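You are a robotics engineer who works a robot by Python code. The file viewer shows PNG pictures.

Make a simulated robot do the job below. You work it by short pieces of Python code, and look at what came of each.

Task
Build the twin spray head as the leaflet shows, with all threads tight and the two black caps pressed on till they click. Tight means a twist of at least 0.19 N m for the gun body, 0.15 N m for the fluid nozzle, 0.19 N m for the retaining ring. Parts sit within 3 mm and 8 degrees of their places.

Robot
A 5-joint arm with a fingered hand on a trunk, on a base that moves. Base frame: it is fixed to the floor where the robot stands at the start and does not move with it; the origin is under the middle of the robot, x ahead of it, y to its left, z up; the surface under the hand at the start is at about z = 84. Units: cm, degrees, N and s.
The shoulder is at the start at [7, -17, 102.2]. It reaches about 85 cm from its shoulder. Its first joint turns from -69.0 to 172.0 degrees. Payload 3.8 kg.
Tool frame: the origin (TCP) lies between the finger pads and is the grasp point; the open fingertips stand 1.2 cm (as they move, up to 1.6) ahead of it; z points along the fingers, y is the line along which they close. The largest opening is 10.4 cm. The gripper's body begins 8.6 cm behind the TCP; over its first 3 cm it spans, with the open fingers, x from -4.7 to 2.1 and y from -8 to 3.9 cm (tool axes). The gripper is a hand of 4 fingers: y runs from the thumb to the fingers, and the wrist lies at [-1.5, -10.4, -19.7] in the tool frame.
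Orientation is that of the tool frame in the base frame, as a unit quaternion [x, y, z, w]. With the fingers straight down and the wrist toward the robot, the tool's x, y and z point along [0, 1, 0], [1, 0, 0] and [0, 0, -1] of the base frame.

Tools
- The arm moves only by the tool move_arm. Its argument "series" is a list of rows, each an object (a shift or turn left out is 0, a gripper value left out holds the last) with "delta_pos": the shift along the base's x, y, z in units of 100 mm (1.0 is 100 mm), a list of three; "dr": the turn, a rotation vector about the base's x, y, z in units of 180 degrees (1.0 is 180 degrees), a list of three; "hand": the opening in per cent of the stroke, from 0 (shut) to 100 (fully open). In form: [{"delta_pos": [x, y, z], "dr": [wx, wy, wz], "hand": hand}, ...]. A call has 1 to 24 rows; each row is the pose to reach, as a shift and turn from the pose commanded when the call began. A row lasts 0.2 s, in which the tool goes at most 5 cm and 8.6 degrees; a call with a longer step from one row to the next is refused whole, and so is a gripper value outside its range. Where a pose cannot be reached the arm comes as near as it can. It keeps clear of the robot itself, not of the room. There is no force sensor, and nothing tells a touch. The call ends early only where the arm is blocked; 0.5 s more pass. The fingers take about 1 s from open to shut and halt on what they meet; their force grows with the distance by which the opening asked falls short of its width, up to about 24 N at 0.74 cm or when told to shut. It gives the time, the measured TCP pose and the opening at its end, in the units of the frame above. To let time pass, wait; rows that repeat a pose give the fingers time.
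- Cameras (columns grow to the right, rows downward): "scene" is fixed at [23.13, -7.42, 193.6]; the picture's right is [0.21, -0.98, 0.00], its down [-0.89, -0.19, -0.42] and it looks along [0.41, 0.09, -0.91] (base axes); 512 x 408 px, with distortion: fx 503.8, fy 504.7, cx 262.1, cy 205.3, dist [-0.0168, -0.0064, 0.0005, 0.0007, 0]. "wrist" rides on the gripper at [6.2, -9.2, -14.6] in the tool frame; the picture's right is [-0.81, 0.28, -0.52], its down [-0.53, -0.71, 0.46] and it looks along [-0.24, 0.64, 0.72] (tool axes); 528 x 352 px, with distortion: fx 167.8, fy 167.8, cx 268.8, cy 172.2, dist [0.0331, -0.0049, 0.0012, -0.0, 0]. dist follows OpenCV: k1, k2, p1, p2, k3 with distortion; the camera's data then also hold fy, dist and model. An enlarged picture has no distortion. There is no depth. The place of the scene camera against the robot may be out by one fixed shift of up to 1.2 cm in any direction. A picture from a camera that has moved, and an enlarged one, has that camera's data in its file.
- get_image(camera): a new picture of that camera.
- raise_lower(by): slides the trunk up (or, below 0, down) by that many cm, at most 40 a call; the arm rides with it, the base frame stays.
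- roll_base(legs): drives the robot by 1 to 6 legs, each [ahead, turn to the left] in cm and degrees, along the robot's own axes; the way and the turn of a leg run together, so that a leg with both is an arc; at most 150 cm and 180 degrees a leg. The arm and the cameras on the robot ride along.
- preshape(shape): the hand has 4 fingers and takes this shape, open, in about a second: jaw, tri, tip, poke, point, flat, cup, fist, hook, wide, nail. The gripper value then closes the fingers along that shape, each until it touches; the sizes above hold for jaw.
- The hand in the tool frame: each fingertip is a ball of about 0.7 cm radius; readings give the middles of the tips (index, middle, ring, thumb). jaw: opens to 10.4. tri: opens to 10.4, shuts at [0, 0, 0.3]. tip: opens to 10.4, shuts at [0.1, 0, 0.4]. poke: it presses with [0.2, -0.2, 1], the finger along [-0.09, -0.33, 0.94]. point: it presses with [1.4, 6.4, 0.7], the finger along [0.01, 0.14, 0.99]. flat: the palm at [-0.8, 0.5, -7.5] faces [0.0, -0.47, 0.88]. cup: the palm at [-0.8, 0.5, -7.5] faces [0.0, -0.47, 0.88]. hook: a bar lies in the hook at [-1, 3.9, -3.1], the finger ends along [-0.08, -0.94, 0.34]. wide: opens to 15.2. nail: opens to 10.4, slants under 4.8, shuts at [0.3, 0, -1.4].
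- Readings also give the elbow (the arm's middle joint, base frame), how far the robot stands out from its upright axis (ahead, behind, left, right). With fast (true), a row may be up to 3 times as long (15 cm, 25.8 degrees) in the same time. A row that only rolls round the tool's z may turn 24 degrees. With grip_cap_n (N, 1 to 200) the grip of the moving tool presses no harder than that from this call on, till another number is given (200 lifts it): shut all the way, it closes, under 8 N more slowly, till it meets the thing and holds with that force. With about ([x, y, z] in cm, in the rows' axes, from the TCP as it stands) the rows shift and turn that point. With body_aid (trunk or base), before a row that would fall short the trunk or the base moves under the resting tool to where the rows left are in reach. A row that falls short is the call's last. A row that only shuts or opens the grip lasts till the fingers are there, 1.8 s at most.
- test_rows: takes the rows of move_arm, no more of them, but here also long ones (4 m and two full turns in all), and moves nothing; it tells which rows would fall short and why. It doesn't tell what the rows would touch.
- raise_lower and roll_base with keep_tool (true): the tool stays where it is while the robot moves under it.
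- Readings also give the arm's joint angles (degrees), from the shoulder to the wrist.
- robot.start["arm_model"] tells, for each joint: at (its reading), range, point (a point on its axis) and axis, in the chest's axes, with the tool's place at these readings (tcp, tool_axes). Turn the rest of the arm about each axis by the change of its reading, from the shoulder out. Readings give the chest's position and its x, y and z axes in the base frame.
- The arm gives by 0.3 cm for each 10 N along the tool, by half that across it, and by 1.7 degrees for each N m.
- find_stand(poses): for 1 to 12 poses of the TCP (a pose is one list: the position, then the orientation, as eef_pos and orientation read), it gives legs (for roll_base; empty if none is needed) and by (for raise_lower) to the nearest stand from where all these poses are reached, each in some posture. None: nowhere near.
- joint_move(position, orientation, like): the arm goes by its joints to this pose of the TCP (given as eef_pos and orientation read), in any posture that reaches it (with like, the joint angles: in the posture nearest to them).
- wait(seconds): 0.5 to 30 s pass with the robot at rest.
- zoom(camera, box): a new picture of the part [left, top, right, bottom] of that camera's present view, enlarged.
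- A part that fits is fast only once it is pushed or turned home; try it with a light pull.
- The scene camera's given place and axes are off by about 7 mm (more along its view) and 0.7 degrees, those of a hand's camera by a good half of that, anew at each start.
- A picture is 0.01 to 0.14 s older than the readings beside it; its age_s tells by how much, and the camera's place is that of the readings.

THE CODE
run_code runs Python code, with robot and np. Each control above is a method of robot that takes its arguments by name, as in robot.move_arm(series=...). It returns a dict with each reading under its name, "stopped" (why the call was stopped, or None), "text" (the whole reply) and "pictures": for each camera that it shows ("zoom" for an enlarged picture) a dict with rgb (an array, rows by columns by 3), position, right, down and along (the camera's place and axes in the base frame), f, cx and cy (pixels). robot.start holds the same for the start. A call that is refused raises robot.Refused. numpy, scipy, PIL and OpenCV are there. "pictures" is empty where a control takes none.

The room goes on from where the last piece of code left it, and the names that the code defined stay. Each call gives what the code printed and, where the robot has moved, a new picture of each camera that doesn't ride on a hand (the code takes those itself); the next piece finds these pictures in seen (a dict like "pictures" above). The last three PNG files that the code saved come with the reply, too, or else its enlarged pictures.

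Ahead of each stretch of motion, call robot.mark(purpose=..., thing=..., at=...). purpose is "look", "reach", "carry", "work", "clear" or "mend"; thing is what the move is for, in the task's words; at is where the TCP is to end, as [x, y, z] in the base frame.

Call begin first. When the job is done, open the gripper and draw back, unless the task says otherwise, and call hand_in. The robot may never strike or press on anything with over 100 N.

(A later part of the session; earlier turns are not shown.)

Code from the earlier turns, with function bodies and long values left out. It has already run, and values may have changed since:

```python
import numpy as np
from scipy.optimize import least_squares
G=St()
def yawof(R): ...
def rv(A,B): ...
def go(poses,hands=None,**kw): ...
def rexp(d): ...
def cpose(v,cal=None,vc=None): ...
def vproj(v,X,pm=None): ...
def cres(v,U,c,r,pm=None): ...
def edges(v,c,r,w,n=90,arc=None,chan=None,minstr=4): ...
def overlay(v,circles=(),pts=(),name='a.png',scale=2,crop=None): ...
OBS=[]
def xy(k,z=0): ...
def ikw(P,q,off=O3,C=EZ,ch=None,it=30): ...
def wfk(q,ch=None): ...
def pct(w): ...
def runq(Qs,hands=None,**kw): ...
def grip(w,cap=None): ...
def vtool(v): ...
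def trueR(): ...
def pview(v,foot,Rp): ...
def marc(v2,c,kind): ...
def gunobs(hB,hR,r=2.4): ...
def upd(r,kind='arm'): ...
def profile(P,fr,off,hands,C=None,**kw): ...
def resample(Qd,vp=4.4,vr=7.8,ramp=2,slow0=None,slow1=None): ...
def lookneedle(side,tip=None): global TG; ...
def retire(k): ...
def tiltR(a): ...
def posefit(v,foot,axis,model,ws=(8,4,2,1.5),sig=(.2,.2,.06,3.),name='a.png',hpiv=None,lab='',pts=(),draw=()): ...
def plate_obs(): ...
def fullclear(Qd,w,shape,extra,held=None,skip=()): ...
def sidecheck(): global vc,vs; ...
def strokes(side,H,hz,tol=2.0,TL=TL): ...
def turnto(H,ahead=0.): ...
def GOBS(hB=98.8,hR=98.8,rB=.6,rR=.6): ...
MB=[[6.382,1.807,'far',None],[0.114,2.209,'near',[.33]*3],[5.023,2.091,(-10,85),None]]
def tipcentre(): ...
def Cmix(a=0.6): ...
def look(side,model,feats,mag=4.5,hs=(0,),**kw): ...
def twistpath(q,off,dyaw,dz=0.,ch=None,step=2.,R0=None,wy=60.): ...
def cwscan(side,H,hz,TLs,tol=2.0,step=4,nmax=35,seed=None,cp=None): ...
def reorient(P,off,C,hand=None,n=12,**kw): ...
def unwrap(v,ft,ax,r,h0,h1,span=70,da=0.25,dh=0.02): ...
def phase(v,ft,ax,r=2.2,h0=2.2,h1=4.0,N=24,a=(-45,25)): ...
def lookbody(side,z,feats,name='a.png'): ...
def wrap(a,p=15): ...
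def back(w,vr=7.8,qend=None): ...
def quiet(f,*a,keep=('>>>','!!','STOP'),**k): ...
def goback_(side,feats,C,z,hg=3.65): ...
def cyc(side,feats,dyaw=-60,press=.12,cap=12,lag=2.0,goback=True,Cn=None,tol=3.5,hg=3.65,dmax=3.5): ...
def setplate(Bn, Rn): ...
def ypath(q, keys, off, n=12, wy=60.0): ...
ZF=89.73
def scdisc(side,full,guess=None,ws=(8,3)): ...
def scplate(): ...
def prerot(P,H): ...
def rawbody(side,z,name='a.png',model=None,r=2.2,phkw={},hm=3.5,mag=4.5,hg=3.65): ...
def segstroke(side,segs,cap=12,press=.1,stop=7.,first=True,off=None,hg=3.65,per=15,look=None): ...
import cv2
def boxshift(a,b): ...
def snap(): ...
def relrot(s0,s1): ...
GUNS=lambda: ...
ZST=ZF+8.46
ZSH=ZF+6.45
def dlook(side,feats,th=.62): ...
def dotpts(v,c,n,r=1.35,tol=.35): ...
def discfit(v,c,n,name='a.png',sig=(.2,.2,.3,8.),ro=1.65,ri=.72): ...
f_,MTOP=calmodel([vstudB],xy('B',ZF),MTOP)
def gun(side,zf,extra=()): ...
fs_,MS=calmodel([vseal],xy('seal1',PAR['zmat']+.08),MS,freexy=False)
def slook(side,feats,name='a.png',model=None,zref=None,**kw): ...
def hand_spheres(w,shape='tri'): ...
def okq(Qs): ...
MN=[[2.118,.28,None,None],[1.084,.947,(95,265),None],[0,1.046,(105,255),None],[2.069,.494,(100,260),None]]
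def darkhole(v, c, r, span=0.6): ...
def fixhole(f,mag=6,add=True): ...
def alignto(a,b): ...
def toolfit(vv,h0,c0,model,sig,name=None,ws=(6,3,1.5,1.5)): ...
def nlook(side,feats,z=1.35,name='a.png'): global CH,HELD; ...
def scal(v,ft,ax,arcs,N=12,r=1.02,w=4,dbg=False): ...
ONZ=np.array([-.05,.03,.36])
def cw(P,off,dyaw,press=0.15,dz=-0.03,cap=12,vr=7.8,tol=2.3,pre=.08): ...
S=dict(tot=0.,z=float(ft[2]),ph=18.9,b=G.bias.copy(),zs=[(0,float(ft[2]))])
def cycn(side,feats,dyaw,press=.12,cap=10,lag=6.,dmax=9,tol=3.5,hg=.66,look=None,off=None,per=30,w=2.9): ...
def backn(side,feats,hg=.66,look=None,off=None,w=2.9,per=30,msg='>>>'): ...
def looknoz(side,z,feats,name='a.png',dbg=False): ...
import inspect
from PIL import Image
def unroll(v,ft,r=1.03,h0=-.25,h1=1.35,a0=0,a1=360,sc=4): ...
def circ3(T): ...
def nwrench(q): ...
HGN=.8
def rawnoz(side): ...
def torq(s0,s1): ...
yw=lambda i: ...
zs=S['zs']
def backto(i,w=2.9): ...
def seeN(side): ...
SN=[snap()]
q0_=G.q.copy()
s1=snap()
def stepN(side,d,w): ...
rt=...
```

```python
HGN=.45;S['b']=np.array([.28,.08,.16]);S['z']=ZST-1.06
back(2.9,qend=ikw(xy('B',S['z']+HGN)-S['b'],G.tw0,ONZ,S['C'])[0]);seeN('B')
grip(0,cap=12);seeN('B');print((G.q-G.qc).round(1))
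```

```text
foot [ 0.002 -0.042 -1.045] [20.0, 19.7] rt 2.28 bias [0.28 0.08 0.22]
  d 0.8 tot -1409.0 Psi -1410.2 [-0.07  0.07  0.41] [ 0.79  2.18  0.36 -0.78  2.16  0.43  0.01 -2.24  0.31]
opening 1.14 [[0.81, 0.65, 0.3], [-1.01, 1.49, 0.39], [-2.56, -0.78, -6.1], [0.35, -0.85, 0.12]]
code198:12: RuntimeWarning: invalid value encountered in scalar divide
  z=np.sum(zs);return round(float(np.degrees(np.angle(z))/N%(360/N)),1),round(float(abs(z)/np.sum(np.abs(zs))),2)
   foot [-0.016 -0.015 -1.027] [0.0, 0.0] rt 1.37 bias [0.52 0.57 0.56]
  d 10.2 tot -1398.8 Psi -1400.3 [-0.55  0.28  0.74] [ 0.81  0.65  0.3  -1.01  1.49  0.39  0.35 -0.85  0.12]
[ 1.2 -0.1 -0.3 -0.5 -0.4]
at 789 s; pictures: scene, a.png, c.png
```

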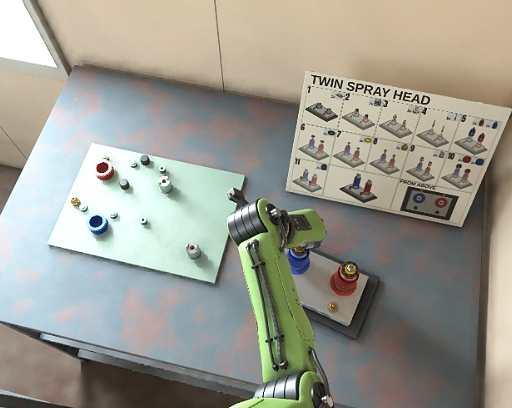

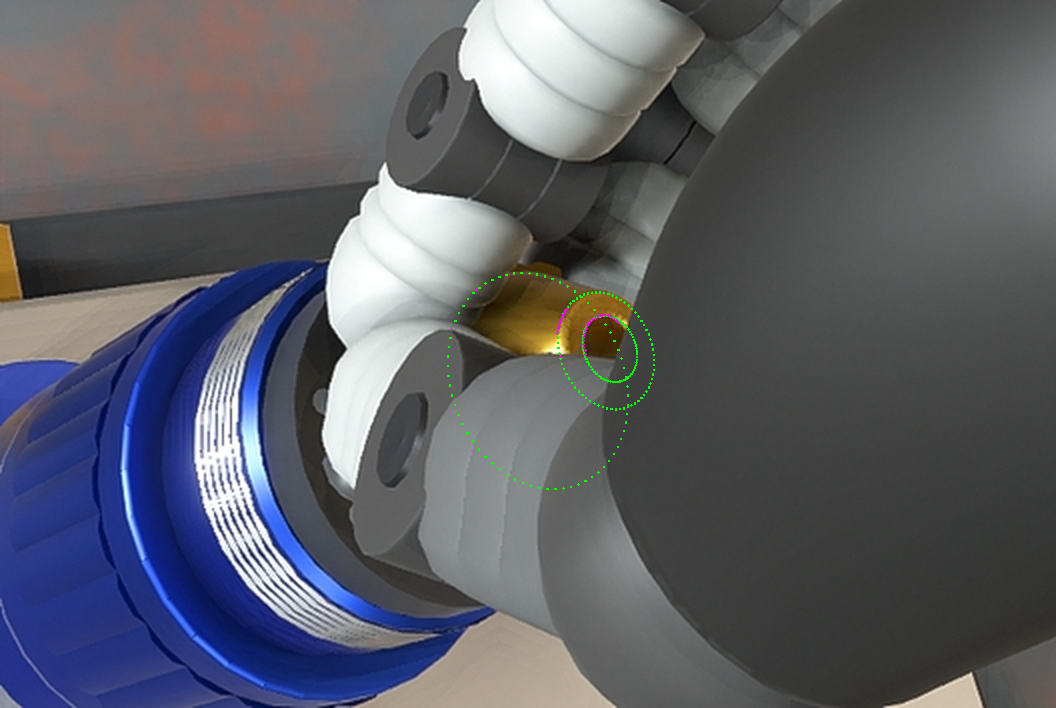

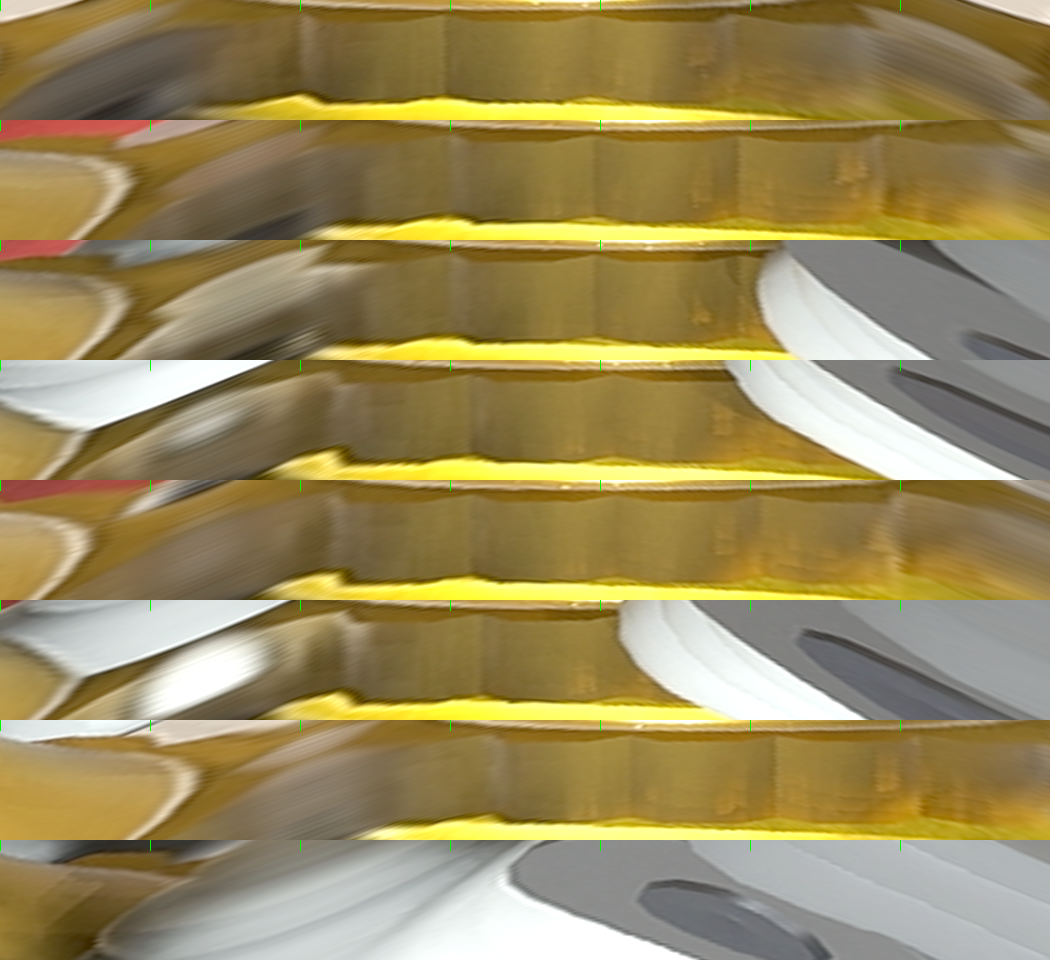

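```python
s0=snap();S['tot']=-1409.0;S['ph']=19.8
Image.fromarray(np.asarray(G.full['rgb'])).resize((1056,704),Image.LANCZOS).save('d.png')
grip(pct(2.9));s1=snap();W=torq(s0,s1);seeN('B')
for i in (117,118,119,120,176,177,178,182,183,184): l=G.log[i];print(l['time_s'],l['eef_pos'],l['orientation'],l['joint angles'])
print(G.log[-2]['text'][:600] if 'text' in G.log[-2] else G.log[-2].keys())
```

```text
opening 2.92 [[0.99, 2.2, 0.35], [-0.84, 2.23, 0.42], [-2.49, -0.67, -5.61], [0.02, -2.24, 0.35]]
rot [-0.067  0.666 -0.369] +- [0.023 0.021 0.016] tcp shift [-0.204 -0.514 -0.352] inl [0, 11, 0, 3, 0, 25, 20, 24] of 142 | readings [-0.15  0.44 -0.21] [-0.25  0.48 -0.22] [-0.4  -0.53 -0.28]
wrench on hand [13.628 34.295 11.725  0.039 -0.392  0.217] proj [13.6   34.17  11.804  0.113 -0.369  0.229] F tool [ 30.9 -19.5 -12.6] n [0.94 0.29 0.16]
   foot [-0.003 -0.044 -1.056] [22.6, 21.3] rt 2.32 bias [0.26 0.12 0.24]
  d 2.0 tot -1407.0 Psi -1408.3 [-0.08  0.12  0.43] [ 0.99  2.2   0.35 -0.84  2.23  0.42  0.02 -2.24  0.35]
310.1 [59.39, -5.89, 93.67] [0.931, -0.365, -0.004, -0.007] [33.3, 26.4, 0.0, 34.9, 0.0, -101.1, 139.8]
314.0 [59.62, -6.02, 93.64] [0.934, 0.355, -0.026, -0.025] [0.0, 32.9, 0.0, 82.3, 0.0, -76.4, 77.9]
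318.3 [59.16, -5.64, 93.64] [0.931, -0.365, -0.01, -0.007] [33.3, 26.3, 0.0, 34.9, 0.0, -101.5, 139.5]
319.9 [59.53, -5.91, 93.64] [0.931, -0.366, -0.006, -0.007] [33.5, 26.5, 0.0, 34.5, 0.0, -101.1, 139.7]
502.1 [57.87, -17.54, 93.47] [0.978, -0.204, 0.005, -0.052] [23.8, 30.0, 0.0, 49.9, 0.0, -92.3, 115.9]
502.8 [57.88, -17.52, 93.47] [0.96, -0.276, 0.005, -0.048] [28.1, 29.5, 0.0, 43.0, 0.0, -93.3, 122.1]
504.1 [57.89, -17.53, 93.46] [0.958, -0.281, 0.006, -0.049] [28.7, 29.5, 0.0, 42.0, 0.0, -93.2, 122.3]
511.2 [60.73, -6.92, 93.62] [0.992, 0.115, -0.012, -0.05] [9.6, 31.2, 0.0, 71.0, 0.0, -87.8, 98.0]
512.1 [60.72, -6.95, 93.66] [0.996, 0.067, -0.012, -0.051] [11.6, 30.8, 0.0, 68.5, 0.0, -90.1, 101.9]
513.6 [60.69, -6.94, 93.62] [0.997, 0.061, -0.013, -0.052] [11.9, 30.7, 0.0, 68.2, 0.0, -90.3, 102.1]
dict_keys(['stopped', 'time_s', 'eef_pos', 'orientation', 'opening', 'shape', 'fingertips', 'joint angles', 'elbow', "joints allow a turn about the tool's z of", 'trunk travel left (down, up)', 'robot x, y, heading', 'stands out', 'chest position', 'chest axes'])
at 790 s; pictures: scene, d.png, a.png, c.png
```

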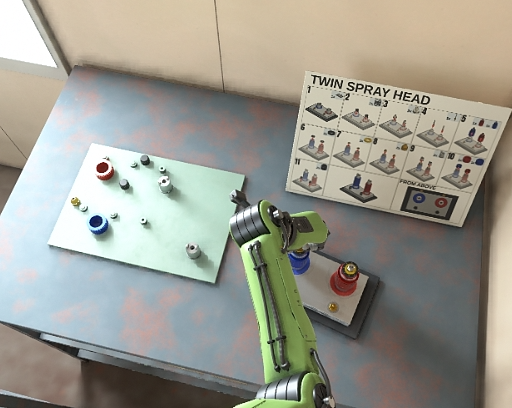

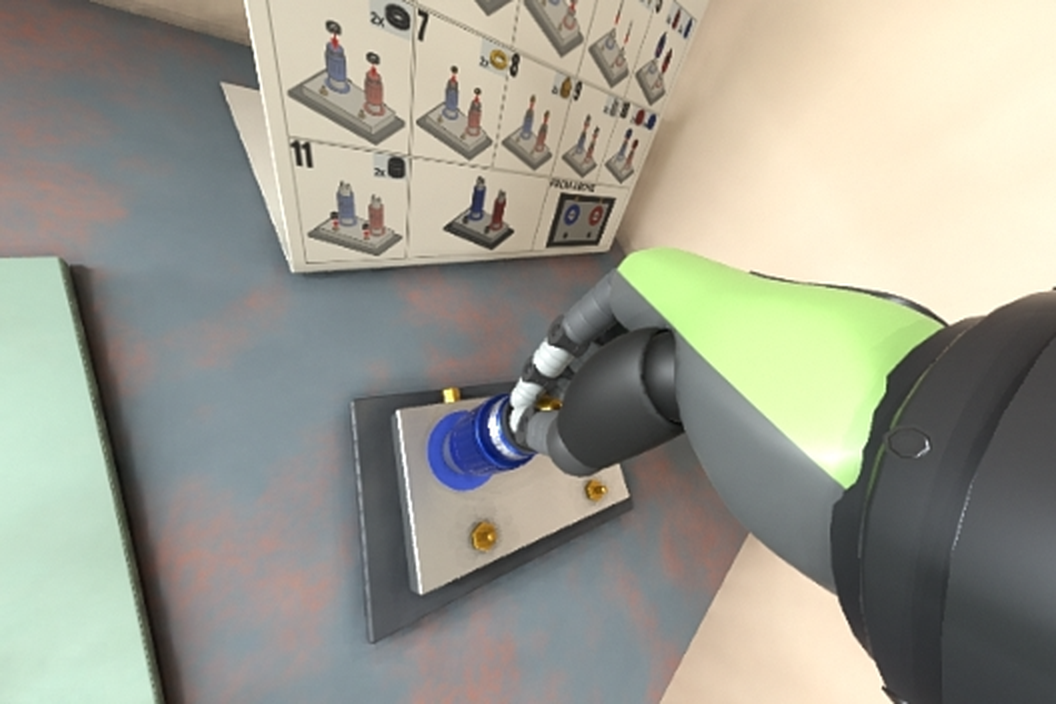

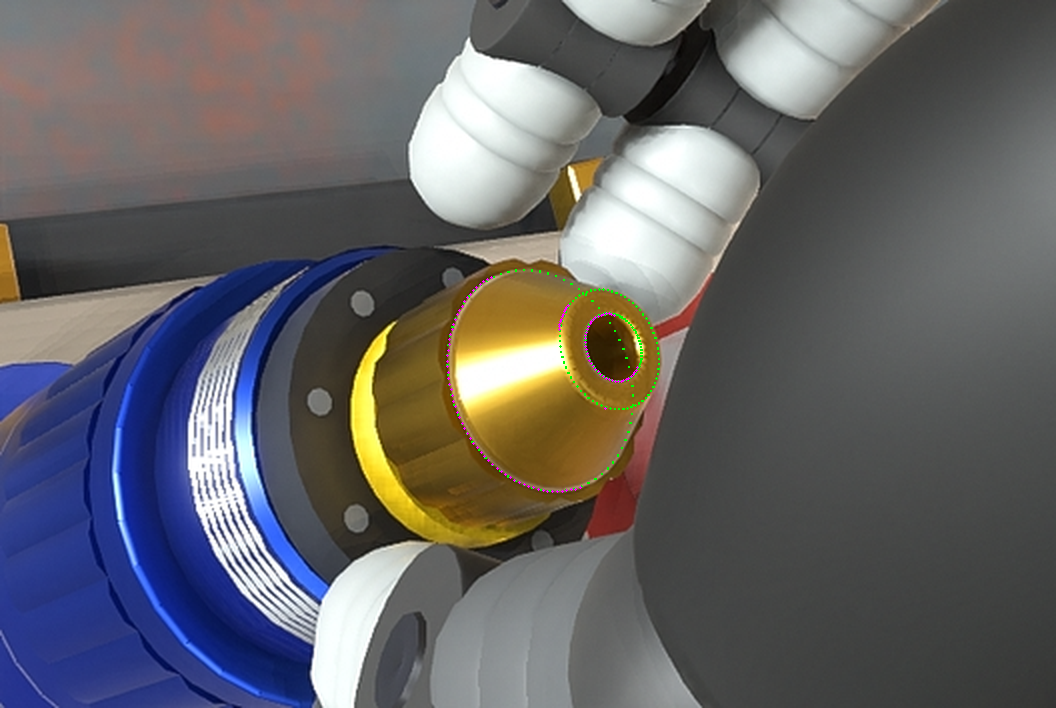

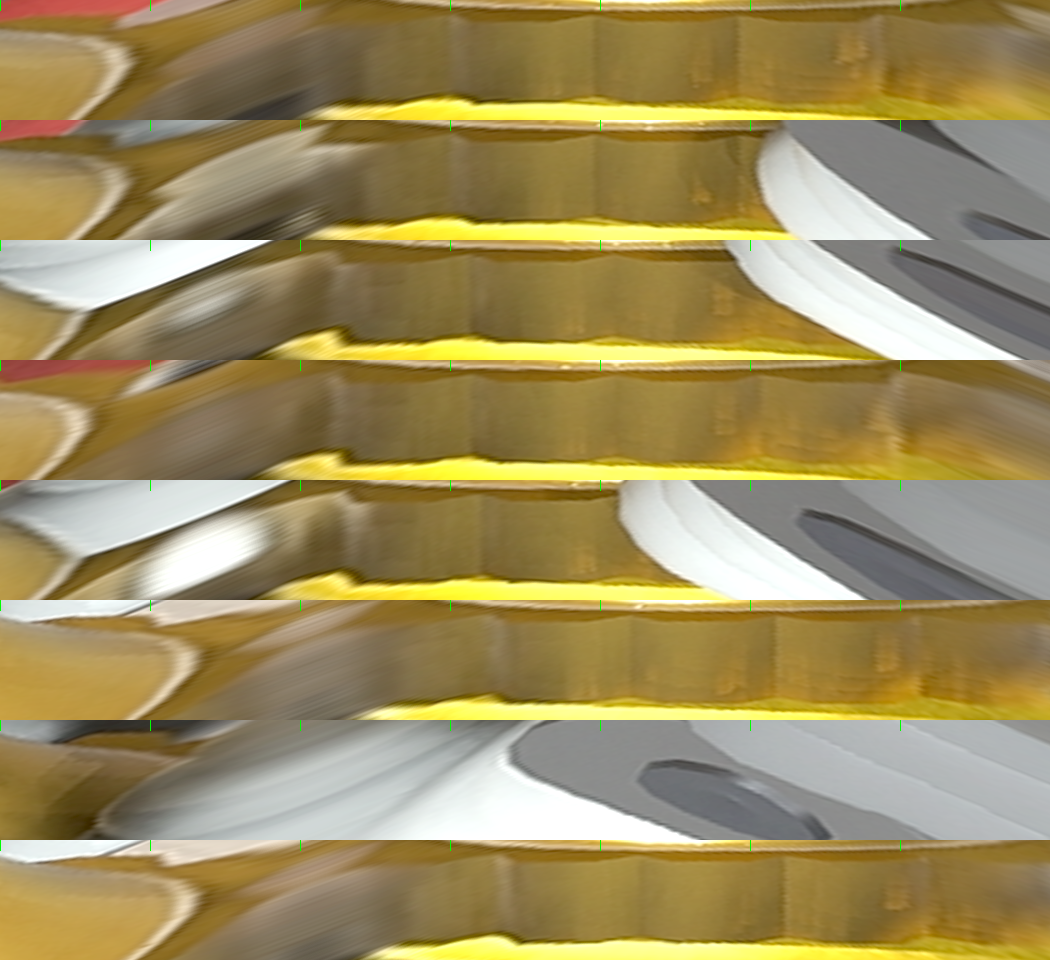

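```python
HGN=.64;S['b']=np.array([.27,.08,.19])
q1,e=ikw(xy('B',S['z']+HGN)-S['b'],G.qc,ONZ,S['C'])
G.twf,G.twres=twistpath(q1,ONZ,-80,-.03,step=1.);G.tw0=q1.copy();S['i']=4
runq([G.twf[4]],[pct(2.9)]);seeN('B')
Qs=resample(G.twf[4:41],vr=7.8,ramp=1)
go([G.cmd]+[wfk(q) for q in Qs],[0]*(len(Qs)+1),grip_cap_n=8);G.qc=Qs[-1].copy();S['i']=40;G.tw=G.twf[:41]
seeN('B');print(G.st['opening'],(G.q-G.qc).round(1),'lag %.2f %.2f'%(rv(G.R,G.cmd[1])[2],rv(trueR(),G.cmd[1])[2]))
```

```text
foot [-0.015 -0.048 -1.063] [22.3, 21.7] rt 2.32 bias [0.27 0.15 0.12]
  d 0.2 tot -1406.8 Psi -1403.6 [-0.13  0.12  0.29] [ 0.99  2.2   0.35 -0.84  2.23  0.42  0.02 -2.24  0.35]
   foot [-0.046 -0.028 -1.058] [16.6, 16.9] rt 1.43 bias [0.33 0.19 0.58]
  d -5.2 tot -1412.0 Psi -1372.7 [-0.13  0.21  0.73] [ 0.86  1.09  0.26 -0.94  1.43  0.37  0.06 -1.21  0.19]
1.4 [ 0.8  0.1 -0.2 -0.3  0. ] lag -0.31 -0.37
at 794 s; pictures: scene, a.png, c.png
```

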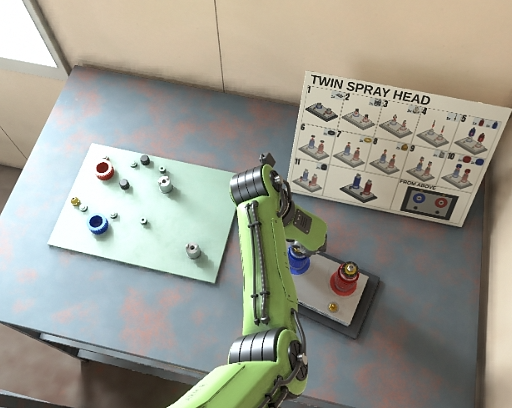

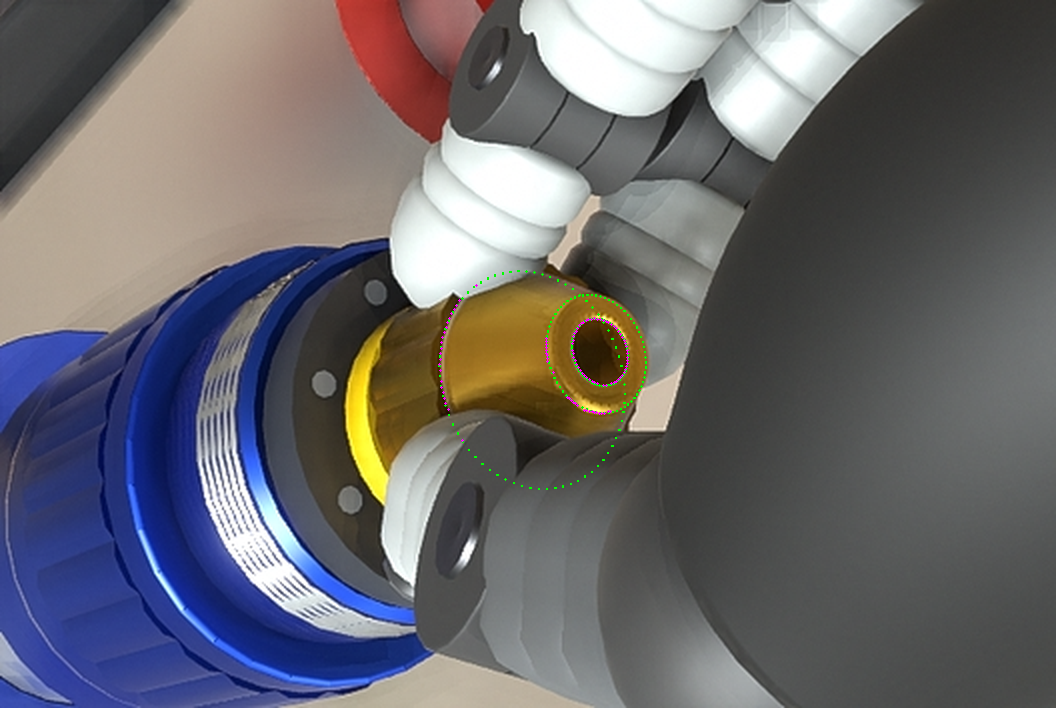

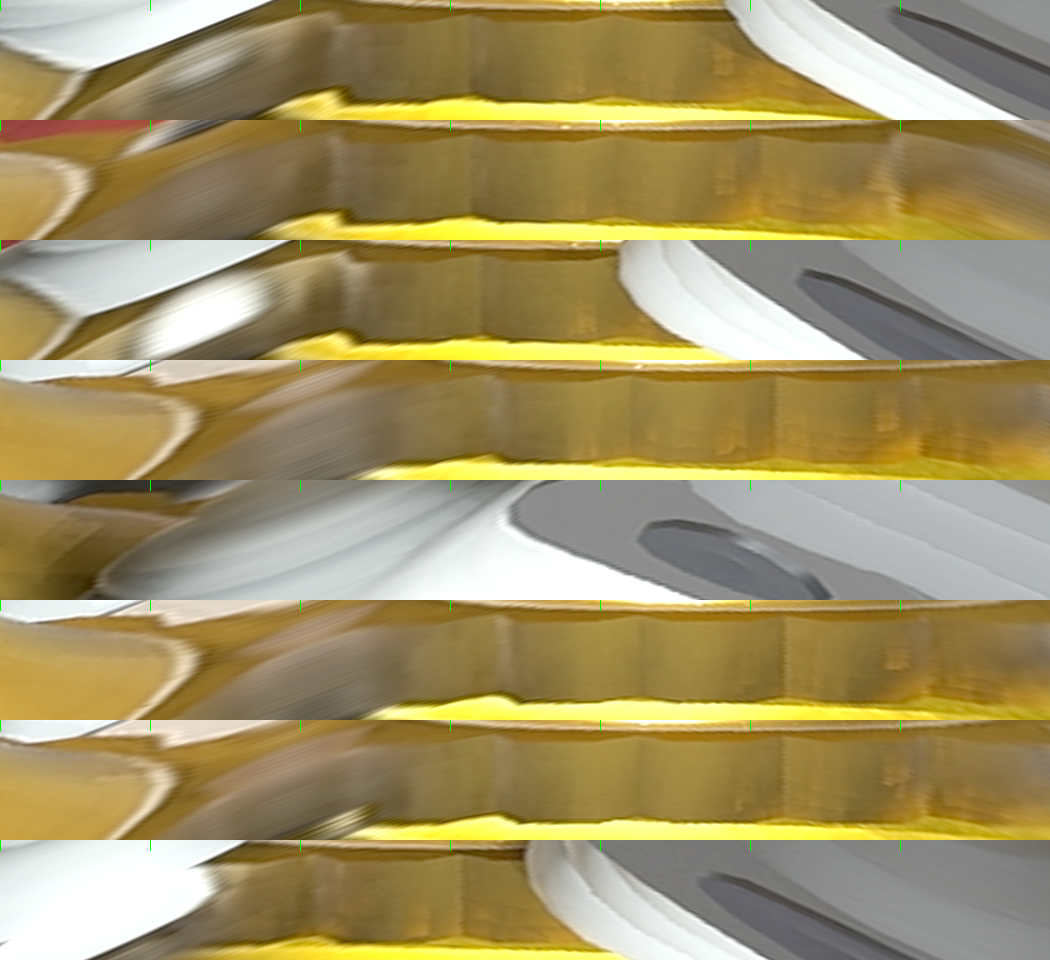

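```python
s0=snap();vA=G.v
grip(pct(2.9));s1=snap();W=torq(s0,s1);seeN('B')
for l in G.log[-3:]: print(l['time_s'],l['eef_pos'],l['opening'],np.array(l['fingertips'])[[0,1,3]].ravel(),l['joint angles'])
```

```text
opening 3.16 [[0.84, 2.22, 0.43], [-0.85, 2.2, 0.34], [-2.52, -0.76, -5.57], [0.01, -2.15, 0.19]]
rot [0.114 0.35  0.07 ] +- [0.026 0.015 0.006] tcp shift [-0.029 -0.074 -0.427] inl [8, 14, 0, 28, 37, 43, 43, 19] of 213 | readings [0.12 0.11 0.12] [-0.02  0.26  0.17] [ 0.01 -0.02 -0.4 ]
wrench on hand [ 1.92   4.904 14.248 -0.067 -0.206 -0.041] proj [ 1.867  4.835 14.285 -0.018 -0.21  -0.043] F tool [  0.9  -6.1 -13.9] n [-1.    0.08  0.04]
   foot [-0.052 -0.018 -1.049] [14.1, 14.3] rt 2.26 bias [0.27 0.14 0.19]
  d -2.6 tot -1414.6 Psi -1375.4 [-0.09  0.11  0.33] [ 0.84  2.22  0.43 -0.85  2.2   0.34  0.01 -2.15  0.19]
791.0 [60.66, -6.39, 98.11] 2.95 [ 0.99  2.2   0.35 -0.84  2.23  0.42  0.02 -2.24  0.35] [4.5, 34.2, 0.0, 85.2, 0.0, -88.5, 81.9]
793.9 [60.76, -6.51, 98.49] 1.4 [ 0.86  1.09  0.26 -0.94  1.43  0.37  0.06 -1.21  0.19] [16.8, 31.2, 0.0, 71.0, 0.0, -103.7, 107.1]
795.1 [60.77, -6.53, 98.09] 3.16 [ 0.84  2.22  0.43 -0.85  2.2   0.34  0.01 -2.15  0.19] [16.6, 31.0, 0.0, 70.7, 0.0, -103.3, 107.1]
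at 795 s; pictures: scene, a.png, c.png
```

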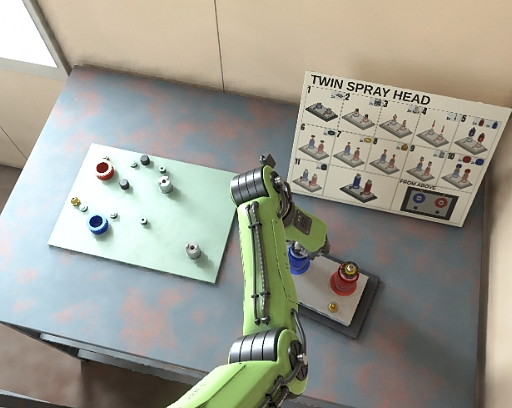

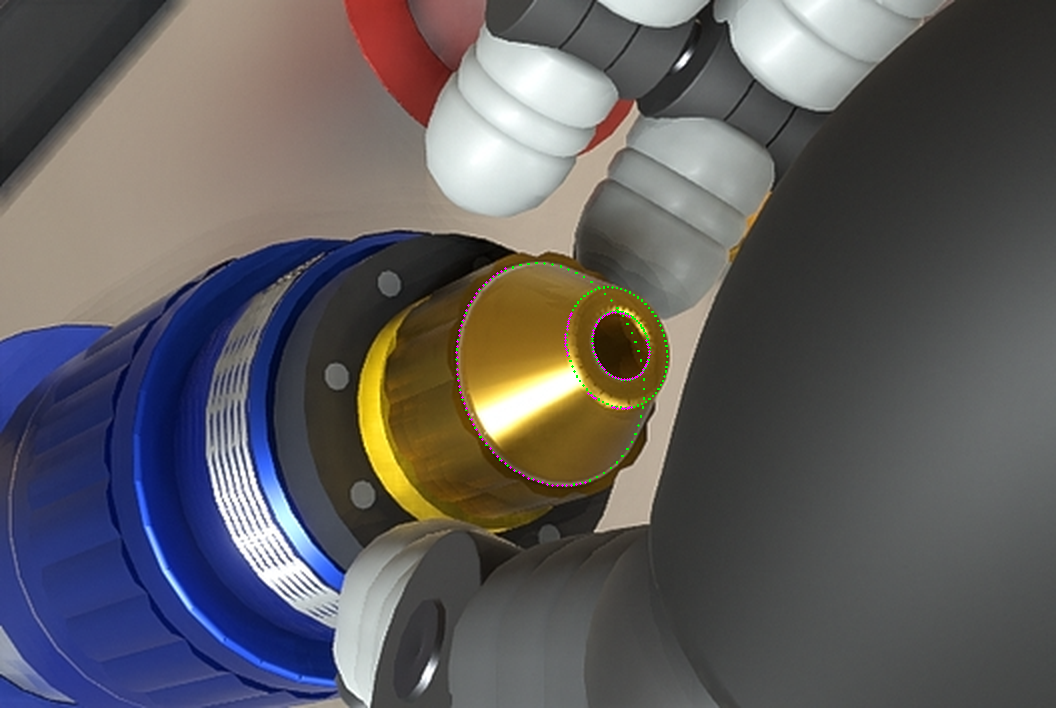

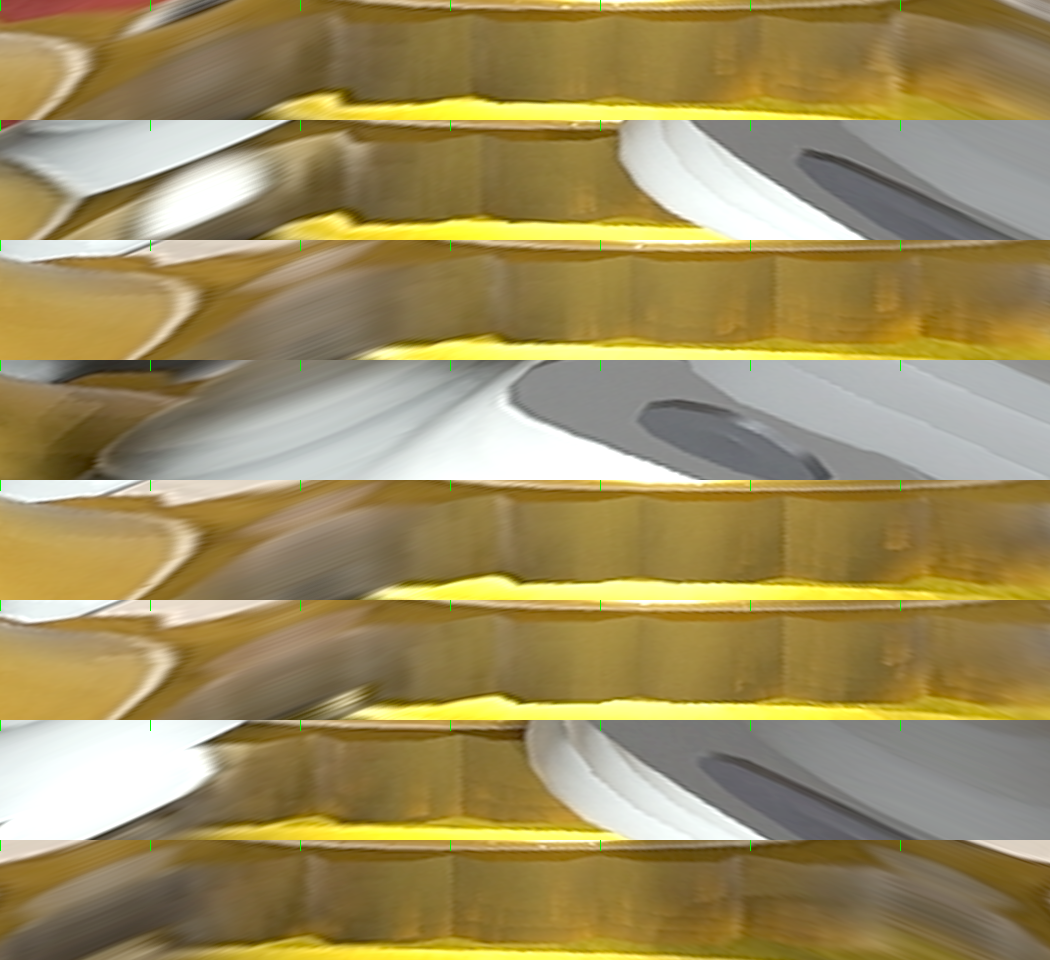

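```python
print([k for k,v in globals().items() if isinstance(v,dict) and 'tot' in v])
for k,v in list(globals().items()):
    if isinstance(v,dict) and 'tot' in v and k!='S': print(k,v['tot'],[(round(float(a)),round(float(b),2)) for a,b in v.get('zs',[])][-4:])
print([(i,round(yw(i),1)) for i in range(78,121)])
print([(i,round(yw(i),1)) for i in range(128,185)])
```

```text
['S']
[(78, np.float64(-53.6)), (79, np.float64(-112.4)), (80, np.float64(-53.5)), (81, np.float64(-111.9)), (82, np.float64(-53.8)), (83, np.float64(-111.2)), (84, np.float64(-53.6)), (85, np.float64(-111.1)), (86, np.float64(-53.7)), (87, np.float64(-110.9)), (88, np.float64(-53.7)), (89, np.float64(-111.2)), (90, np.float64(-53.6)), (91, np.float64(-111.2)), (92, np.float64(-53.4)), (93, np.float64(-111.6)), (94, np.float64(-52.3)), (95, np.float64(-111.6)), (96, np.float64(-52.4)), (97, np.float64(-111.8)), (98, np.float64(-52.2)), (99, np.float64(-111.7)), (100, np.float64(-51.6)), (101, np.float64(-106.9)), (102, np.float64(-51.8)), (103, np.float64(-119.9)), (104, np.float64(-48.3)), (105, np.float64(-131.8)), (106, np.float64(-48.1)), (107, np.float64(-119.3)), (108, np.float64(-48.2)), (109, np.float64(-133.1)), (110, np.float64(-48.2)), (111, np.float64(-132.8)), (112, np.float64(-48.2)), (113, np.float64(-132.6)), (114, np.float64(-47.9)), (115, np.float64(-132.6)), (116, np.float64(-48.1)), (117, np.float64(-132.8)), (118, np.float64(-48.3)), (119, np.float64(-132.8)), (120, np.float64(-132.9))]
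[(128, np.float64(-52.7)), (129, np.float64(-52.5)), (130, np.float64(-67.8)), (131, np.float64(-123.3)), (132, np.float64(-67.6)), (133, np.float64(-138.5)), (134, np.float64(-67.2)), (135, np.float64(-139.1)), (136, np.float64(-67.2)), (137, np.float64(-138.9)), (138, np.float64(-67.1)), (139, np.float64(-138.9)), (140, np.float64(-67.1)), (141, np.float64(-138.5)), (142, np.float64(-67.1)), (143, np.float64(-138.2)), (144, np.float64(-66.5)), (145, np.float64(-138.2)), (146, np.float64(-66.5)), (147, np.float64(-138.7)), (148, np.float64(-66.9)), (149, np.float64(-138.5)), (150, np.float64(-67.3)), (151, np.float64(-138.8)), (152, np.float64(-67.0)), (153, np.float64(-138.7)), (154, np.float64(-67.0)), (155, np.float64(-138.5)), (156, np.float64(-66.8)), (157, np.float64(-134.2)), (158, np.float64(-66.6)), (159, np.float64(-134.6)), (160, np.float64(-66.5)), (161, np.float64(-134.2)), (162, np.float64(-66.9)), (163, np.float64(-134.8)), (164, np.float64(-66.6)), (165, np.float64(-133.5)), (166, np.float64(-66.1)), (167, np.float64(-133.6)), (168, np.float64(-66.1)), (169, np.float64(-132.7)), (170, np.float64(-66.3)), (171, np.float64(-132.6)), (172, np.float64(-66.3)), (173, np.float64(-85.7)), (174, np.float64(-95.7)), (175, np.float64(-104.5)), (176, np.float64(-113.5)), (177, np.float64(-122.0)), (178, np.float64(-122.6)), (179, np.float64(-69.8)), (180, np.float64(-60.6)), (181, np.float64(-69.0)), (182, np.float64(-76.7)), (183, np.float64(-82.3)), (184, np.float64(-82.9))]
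at 795 s; pictures: none, as the robot has not moved
```

```python
print(MB,MTOP,MS,MN,ZF,ZSH,ZST)
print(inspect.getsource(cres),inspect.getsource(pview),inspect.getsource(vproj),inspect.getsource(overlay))
VS={}
for o in OBS:
    if o['f']=='discB' and o['v']['cam']=='wrist' and o['v']['key']>=239: VS[o['v']['key']]=o['v']
print([(k,round(yw(k-1)),G.log[k-1]['opening']) for k in sorted(VS)])
v=VS[max(VS)]
overlay(v,[(xy('B',z),r) for z,r in [(ZST-1.02,1.25),(ZSH+.65,1.4),(ZSH,1.83),(ZSH+.3,1.7),(ZF+4.95,2.2),(87.42,2.89)]],[],'b.png');None
```

```text
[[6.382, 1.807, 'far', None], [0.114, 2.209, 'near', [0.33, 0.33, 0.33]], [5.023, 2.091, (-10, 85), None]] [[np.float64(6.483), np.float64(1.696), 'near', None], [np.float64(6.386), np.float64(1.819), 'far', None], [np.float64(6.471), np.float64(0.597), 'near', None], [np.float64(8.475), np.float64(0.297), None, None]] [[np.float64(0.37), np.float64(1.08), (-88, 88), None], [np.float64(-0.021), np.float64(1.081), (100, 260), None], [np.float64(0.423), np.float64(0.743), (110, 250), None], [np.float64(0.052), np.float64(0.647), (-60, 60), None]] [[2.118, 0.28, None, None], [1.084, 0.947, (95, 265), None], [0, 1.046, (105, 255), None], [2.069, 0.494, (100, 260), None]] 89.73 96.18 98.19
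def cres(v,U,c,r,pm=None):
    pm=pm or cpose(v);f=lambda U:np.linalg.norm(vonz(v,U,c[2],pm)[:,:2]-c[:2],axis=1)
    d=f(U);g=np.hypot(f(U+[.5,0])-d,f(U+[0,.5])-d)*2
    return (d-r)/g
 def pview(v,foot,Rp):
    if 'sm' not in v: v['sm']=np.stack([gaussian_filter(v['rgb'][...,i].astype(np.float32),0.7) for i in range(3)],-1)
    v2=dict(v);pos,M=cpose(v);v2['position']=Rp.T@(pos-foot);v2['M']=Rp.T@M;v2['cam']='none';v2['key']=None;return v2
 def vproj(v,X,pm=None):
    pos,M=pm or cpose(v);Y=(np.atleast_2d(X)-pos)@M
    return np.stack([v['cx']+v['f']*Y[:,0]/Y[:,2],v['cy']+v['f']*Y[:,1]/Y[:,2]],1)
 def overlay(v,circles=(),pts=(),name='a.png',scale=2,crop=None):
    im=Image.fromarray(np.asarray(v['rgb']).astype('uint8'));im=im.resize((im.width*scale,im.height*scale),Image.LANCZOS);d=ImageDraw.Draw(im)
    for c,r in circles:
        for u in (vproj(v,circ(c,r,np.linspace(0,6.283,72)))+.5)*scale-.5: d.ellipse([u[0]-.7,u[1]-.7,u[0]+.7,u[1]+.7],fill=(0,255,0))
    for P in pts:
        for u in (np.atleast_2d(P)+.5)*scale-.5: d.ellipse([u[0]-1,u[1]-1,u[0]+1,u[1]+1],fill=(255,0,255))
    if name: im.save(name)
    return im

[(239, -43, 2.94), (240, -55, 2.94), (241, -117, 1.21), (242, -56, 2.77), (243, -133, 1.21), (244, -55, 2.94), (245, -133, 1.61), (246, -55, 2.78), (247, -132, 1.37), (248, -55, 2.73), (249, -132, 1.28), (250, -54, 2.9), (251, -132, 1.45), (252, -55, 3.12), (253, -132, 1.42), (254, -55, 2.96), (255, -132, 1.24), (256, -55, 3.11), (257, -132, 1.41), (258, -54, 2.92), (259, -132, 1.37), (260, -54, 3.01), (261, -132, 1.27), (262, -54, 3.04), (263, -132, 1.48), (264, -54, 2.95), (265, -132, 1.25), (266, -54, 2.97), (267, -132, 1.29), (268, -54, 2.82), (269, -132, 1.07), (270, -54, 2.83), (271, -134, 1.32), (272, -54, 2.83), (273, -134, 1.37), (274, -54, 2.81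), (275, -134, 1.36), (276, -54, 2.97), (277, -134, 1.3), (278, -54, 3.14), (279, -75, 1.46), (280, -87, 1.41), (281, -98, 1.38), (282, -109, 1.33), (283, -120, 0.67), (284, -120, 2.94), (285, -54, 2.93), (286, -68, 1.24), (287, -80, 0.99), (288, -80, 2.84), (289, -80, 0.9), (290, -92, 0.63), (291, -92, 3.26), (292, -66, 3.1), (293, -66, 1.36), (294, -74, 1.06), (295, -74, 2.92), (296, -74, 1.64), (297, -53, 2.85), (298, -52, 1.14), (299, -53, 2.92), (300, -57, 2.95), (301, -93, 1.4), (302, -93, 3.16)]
at 795 s; pictures: b.png
```

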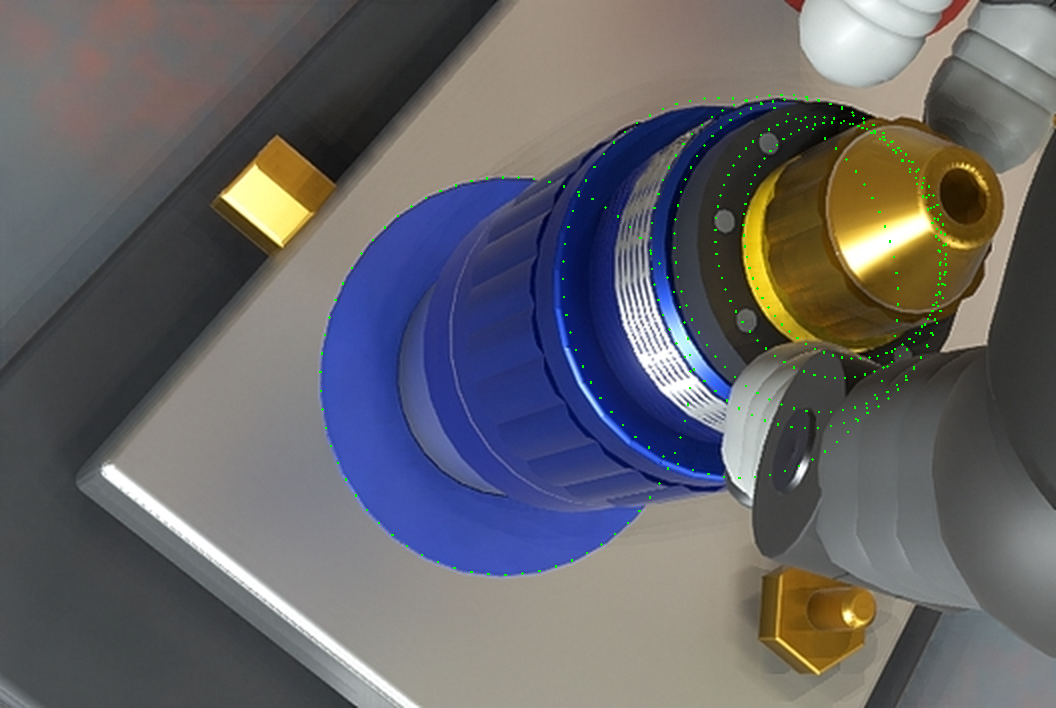

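```python
def zfit(v,zg,dbg=None):
    base=xy('B',0.)
    refs=[(87.42,2.892,(100,260)),(ZF+6.483,1.696,(125,215)),(ZSH+.65,1.081,(125,215))]
    noz=[(2.118,.28,None),(1.084,.947,(110,250))]
    def pose(x): 
        R=rexp([x[3],x[4],0]);return base+[0,0,96.5]+x[:3]-R@[0,0,96.5],R
    x=np.zeros(6);x[5]=zg-ZST
    for w in (4,2,1.5):
        v2=pview(v,*pose(x));C=[(np.array([0,0,z]),r,a) for z,r,a in refs]+[(np.array([0,0,ZST+x[5]+h]),r,a) for h,r,a in noz]
        E=[edges(v2,c,r,w,70,marc(v2,c,a)) for c,r,a in C]
        def f(x):
            v2=pview(v,*pose(x));C=[(np.array([0,0,z]),r) for z,r,a in refs]+[(np.array([0,0,ZST+x[5]+h]),r) for h,r,a in noz]
            return [cres(v2,e,c,r) if len(e)>2 else np.zeros(0) for e,(c,r) in zip(E,C)]
        x=least_squares(lambda x:np.r_[np.concatenate(f(x)),x[:3]/.02*.5,x[3:5]/.3*.5],x,loss='cauchy',f_scale=.5,x_scale=[.1,.1,.1,1,1,.1]).x
    r=f(x)
    if dbg: overlay(v2,[],[e for e in E if len(e)],dbg)
    return x,[round(float(np.median(a)),2) if len(a) else None for a in r]
th={240+2*k:zs[k][0] for k in range(len(zs))};th.update({284:-1400,285:-1400,288:-1406,291:-1415.6,292:-1415.8,295:-1411,297:-1409,299:-1407,300:-1407,302:-1414.6})
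for k in sorted(th):
    if k in VS and k>=262:
        x,r=zfit(VS[k],ZST-.585+th[k]/1400*.47,dbg='b.png' if k==302 else None);print(k,round(th[k]),round(yw(k-1)),x.round(3),r)
```

```text
262 -777 -54 [-0.006 -0.01  -0.009  0.057 -0.045 -0.805] [-0.02, -0.0, None, 0.01, -0.04]
264 -852 -54 [-0.012 -0.024 -0.071  0.038 -0.081 -0.823] [0.04, 0.02, None, -0.07, -0.05]
266 -923 -54 [-0.011 -0.043 -0.094  0.136 -0.045 -0.842] [0.04, 0.0, None, -0.0, -0.05]
268 -996 -54 [-0.002 -0.041 -0.084  0.129 -0.016 -0.86 ] [0.03, -0.04, 1.27, -0.1, -0.02]
270 -1066 -54 [-0.006 -0.038 -0.061  0.113 -0.031 -0.882] [0.03, -0.01, 1.66, -0.12, -0.05]
272 -1140 -54 [-0.004 -0.047 -0.114  0.095 -0.006 -0.9  ] [0.04, -0.02, 1.65, -0.11, -0.04]
274 -1215 -54 [-0.006 -0.062 -0.122  0.159 -0.017 -0.922] [0.04, -0.0, 1.8, -0.15, -0.03]
276 -1286 -54 [ 0.001 -0.059 -0.113  0.208  0.026 -0.938] [0.03, -0.03, 1.36, -0.09, -0.01]
278 -1360 -54 [-0.015 -0.035 -0.096  0.043 -0.061 -0.965] [0.03, 0.01, None, -0.13, -0.05]
284 -1400 -120 [-0.057 -0.02  -0.128  0.047 -0.196 -0.966] [0.01, 0.02, None, -0.13, -0.05]
285 -1400 -54 [ 0.005 -0.037 -0.076  0.136  0.069 -0.97 ] [0.05, -0.01, 0.89, -0.12, -0.07]
288 -1406 -80 [-0.012 -0.003 -0.054 -0.036 -0.019 -0.981] [0.02, -0.01, 1.31, -0.01, -0.03]
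291 -1416 -92 [-0.013 -0.019 -0.033  0.055 -0.018 -0.989] [0.01, 0.02, -0.28, -0.13, -0.07]
292 -1416 -66 [-0.013 -0.032 -0.071  0.079 -0.05  -0.985] [0.02, -0.02, 0.01, -0.07, -0.04]
295 -1411 -74 [-0.018 -0.004 -0.049 -0.04  -0.048 -0.984] [0.03, -0.03, 0.17, -0.05, -0.02]
297 -1409 -53 [ 0.001 -0.019 -0.039  0.053  0.021 -0.981] [-0.01, -0.01, -0.1, 0.04, -0.07]
299 -1407 -53 [-0.001 -0.012 -0.036  0.01  -0.001 -0.977] [-0.0, 0.0, -0.1, 0.14, -0.07]
300 -1407 -57 [-0.011 -0.019 -0.045  0.011 -0.031 -0.982] [-0.01, 0.03, -0.18, 0.1, -0.06]
302 -1415 -93 [-0.052 -0.024 -0.105  0.061 -0.207 -0.969] [0.04, -0.03, 0.19, -0.16, 0.0]
at 795 s; pictures: b.png
```

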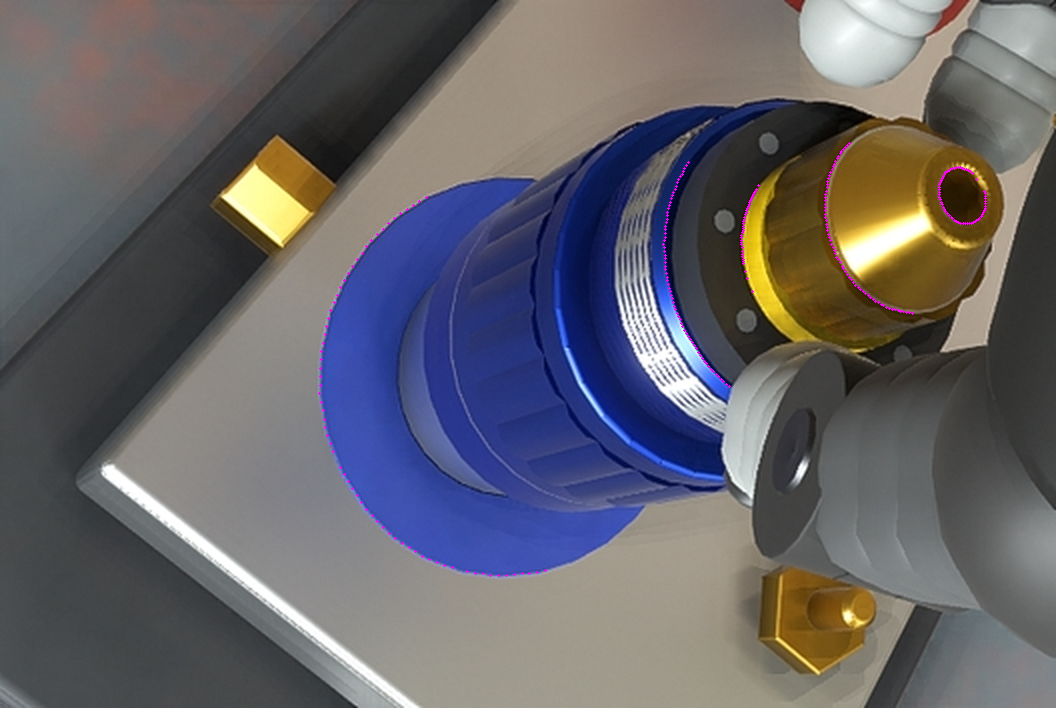

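```python
src=inspect.getsource(zfit).replace("x[:3]/.02*.5,x[3:5]/.3*.5","x[:2]/.05*.5,(x[2]+.07)/.002,x[3:5]/.5*.5").replace("def zfit","def zfit2").replace(",(ZSH+.65,1.081,(125,215))]","]").replace("loss='cauchy',f_scale=.5","loss='soft_l1',f_scale=.4")
exec(src)
for k in sorted(th):
    if k in VS and k>=250:
        x,r=zfit2(VS[k],ZST-.585+th[k]/1400*.4);print(k,round(th[k]),round(yw(k-1)),x.round(3),r,'resid deg %.0f'%((x[5]-(-.585+th[k]/3600))*3600))
```

```text
250 -348 -54 [-0.011 -0.03  -0.07   0.05  -0.057 -0.686] [0.02, 0.01, 0.06, -0.04] resid deg -15
252 -418 -55 [-0.002 -0.044 -0.07   0.171 -0.017 -0.7  ] [0.04, 0.02, -0.13, -0.04] resid deg 2
254 -488 -55 [ 0.002 -0.043 -0.07   0.172  0.035 -0.721] [0.01, 0.02, -0.05, -0.02] resid deg -2
256 -560 -55 [-0.013 -0.054 -0.07   0.246 -0.05  -0.734] [0.08, 0.01, -0.12, -0.06] resid deg 23
258 -633 -54 [-0.014 -0.03  -0.07   0.115 -0.056 -0.76 ] [0.05, 0.01, -0.02, -0.02] resid deg 2
260 -704 -54 [ 0.007 -0.051 -0.07   0.178  0.06  -0.779] [0.03, 0.0, -0.05, -0.01] resid deg 6
262 -777 -54 [-0.009 -0.042 -0.07   0.157 -0.053 -0.796] [0.03, 0.02, -0.09, 0.0] resid deg 17
264 -852 -54 [-0.012 -0.023 -0.07   0.033 -0.078 -0.823] [0.05, 0.02, 0.05, -0.03] resid deg -5
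266 -923 -54 [-0.01  -0.03  -0.07   0.092 -0.041 -0.844] [0.02, 0.01, 0.11, -0.07] resid deg -10
268 -996 -54 [-0.002 -0.035 -0.07   0.111 -0.015 -0.863] [0.03, -0.01, 0.03, -0.03] resid deg -4
270 -1066 -54 [-0.006 -0.043 -0.07   0.126 -0.03  -0.881] [0.07, 0.01, -0.11, -0.06] resid deg 1
272 -1140 -54 [-0.002 -0.024 -0.07   0.02  -0.001 -0.907] [-0.0, 0.01, 0.0, -0.06] resid deg -19
274 -1215 -54 [-0.004 -0.035 -0.07   0.067 -0.009 -0.928] [0.04, -0.0, 0.07, -0.03] resid deg -20
276 -1286 -54 [ 0.002 -0.038 -0.07   0.131  0.031 -0.943] [0.04, -0.01, 0.08, -0.02] resid deg -4
278 -1360 -54 [-0.014 -0.022 -0.07  -0.004 -0.057 -0.968] [0.03, 0.01, 0.06, -0.06] resid deg -17
284 -1400 -120 [-0.028 -0.01  -0.07   0.016 -0.104 -0.977] [-0.01, 0.02, -0.2, -0.12] resid deg -10
285 -1400 -54 [ 0.006 -0.035 -0.07   0.131  0.07  -0.973] [0.04, 0.01, -0.11, -0.09] resid deg 3
288 -1406 -80 [-0.017 -0.01  -0.07  -0.017 -0.034 -0.979] [0.04, -0.01, -0.03, -0.02] resid deg -12
291 -1416 -92 [-0.025 -0.031 -0.07   0.092 -0.057 -0.982] [0.03, -0.01, -0.14, -0.04] resid deg -13
292 -1416 -66 [-0.012 -0.032 -0.07   0.081 -0.049 -0.987] [0.02, 0.01, -0.11, -0.05] resid deg -31
295 -1411 -74 [-0.022 -0.014 -0.07  -0.007 -0.063 -0.982] [0.03, -0.0, -0.06, -0.01] resid deg -16
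297 -1409 -53 [-0.    -0.035 -0.07   0.107  0.021 -0.976] [0.03, 0.0, 0.01, -0.02] resid deg 2
299 -1407 -53 [-0.002 -0.03  -0.07   0.068 -0.001 -0.972] [0.01, -0.01, 0.07, -0.06] resid deg 13
300 -1407 -57 [-0.012 -0.032 -0.07   0.047 -0.034 -0.977] [0.02, 0.0, 0.07, -0.05] resid deg -4
302 -1415 -93 [-0.04  -0.013 -0.07   0.03  -0.172 -0.977] [0.03, 0.0, -0.18, -0.04] resid deg 5
at 795 s; pictures: none, as the robot has not moved
```

```python
def handcrop(v,u0=-.16,u1=.22,v0=-.2,v1=.25,f=839):
    uu,vv=np.meshgrid(np.arange(u0,u1,1/f),np.arange(v0,v1,1/f));return cv2.remap(np.asarray(v['rgb']),(uu*v['f']+v['cx']).astype(np.float32),(vv*v['f']+v['cy']).astype(np.float32),cv2.INTER_CUBIC)
v=VS[293];p,R=vtool(v);pos,M=cpose(v);Y=(p+R@np.array([[0,-1.5,.3],[.9,1.2,.4],[0,0,.3]]).T.T@np.eye(3)[:, :3] if False else (p+np.array([[0,-1.5,.3],[.9,1.2,.4],[0,0,.3]])@R.T)-pos)@M;print(Y[:,:2]/Y[:,2:],v['f'],v['cx'],v['cy'])
ks=[275,279,280,281,282,283,286,287,289,293,294,296,290,298,301]
ims=[]
for k in ks:
    im=handcrop(VS[k],-.17,.08,.18,.47).copy();cv2.putText(im,str(k-1),(5,18),0,.6,(0,255,0),2)
    for g in range(0,250,50): cv2.line(im,(g,0),(g,300),(0,255,0),1) if False else None
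    for gx in range(0,250,40):
        for gy in range(0,250,40): cv2.circle(im,(gx,gy),1,(255,0,255),-1)
    ims.append(im)
Image.fromarray(np.concatenate([np.concatenate(ims[i:i+5],1) for i in range(0,15,5)],0)).save('b.png')
```

```text
[[-0.037  0.283]
 [-0.035  0.126]
 [-0.011  0.205]] 845.6 449.5 -62.9
at 795 s; pictures: b.png
```

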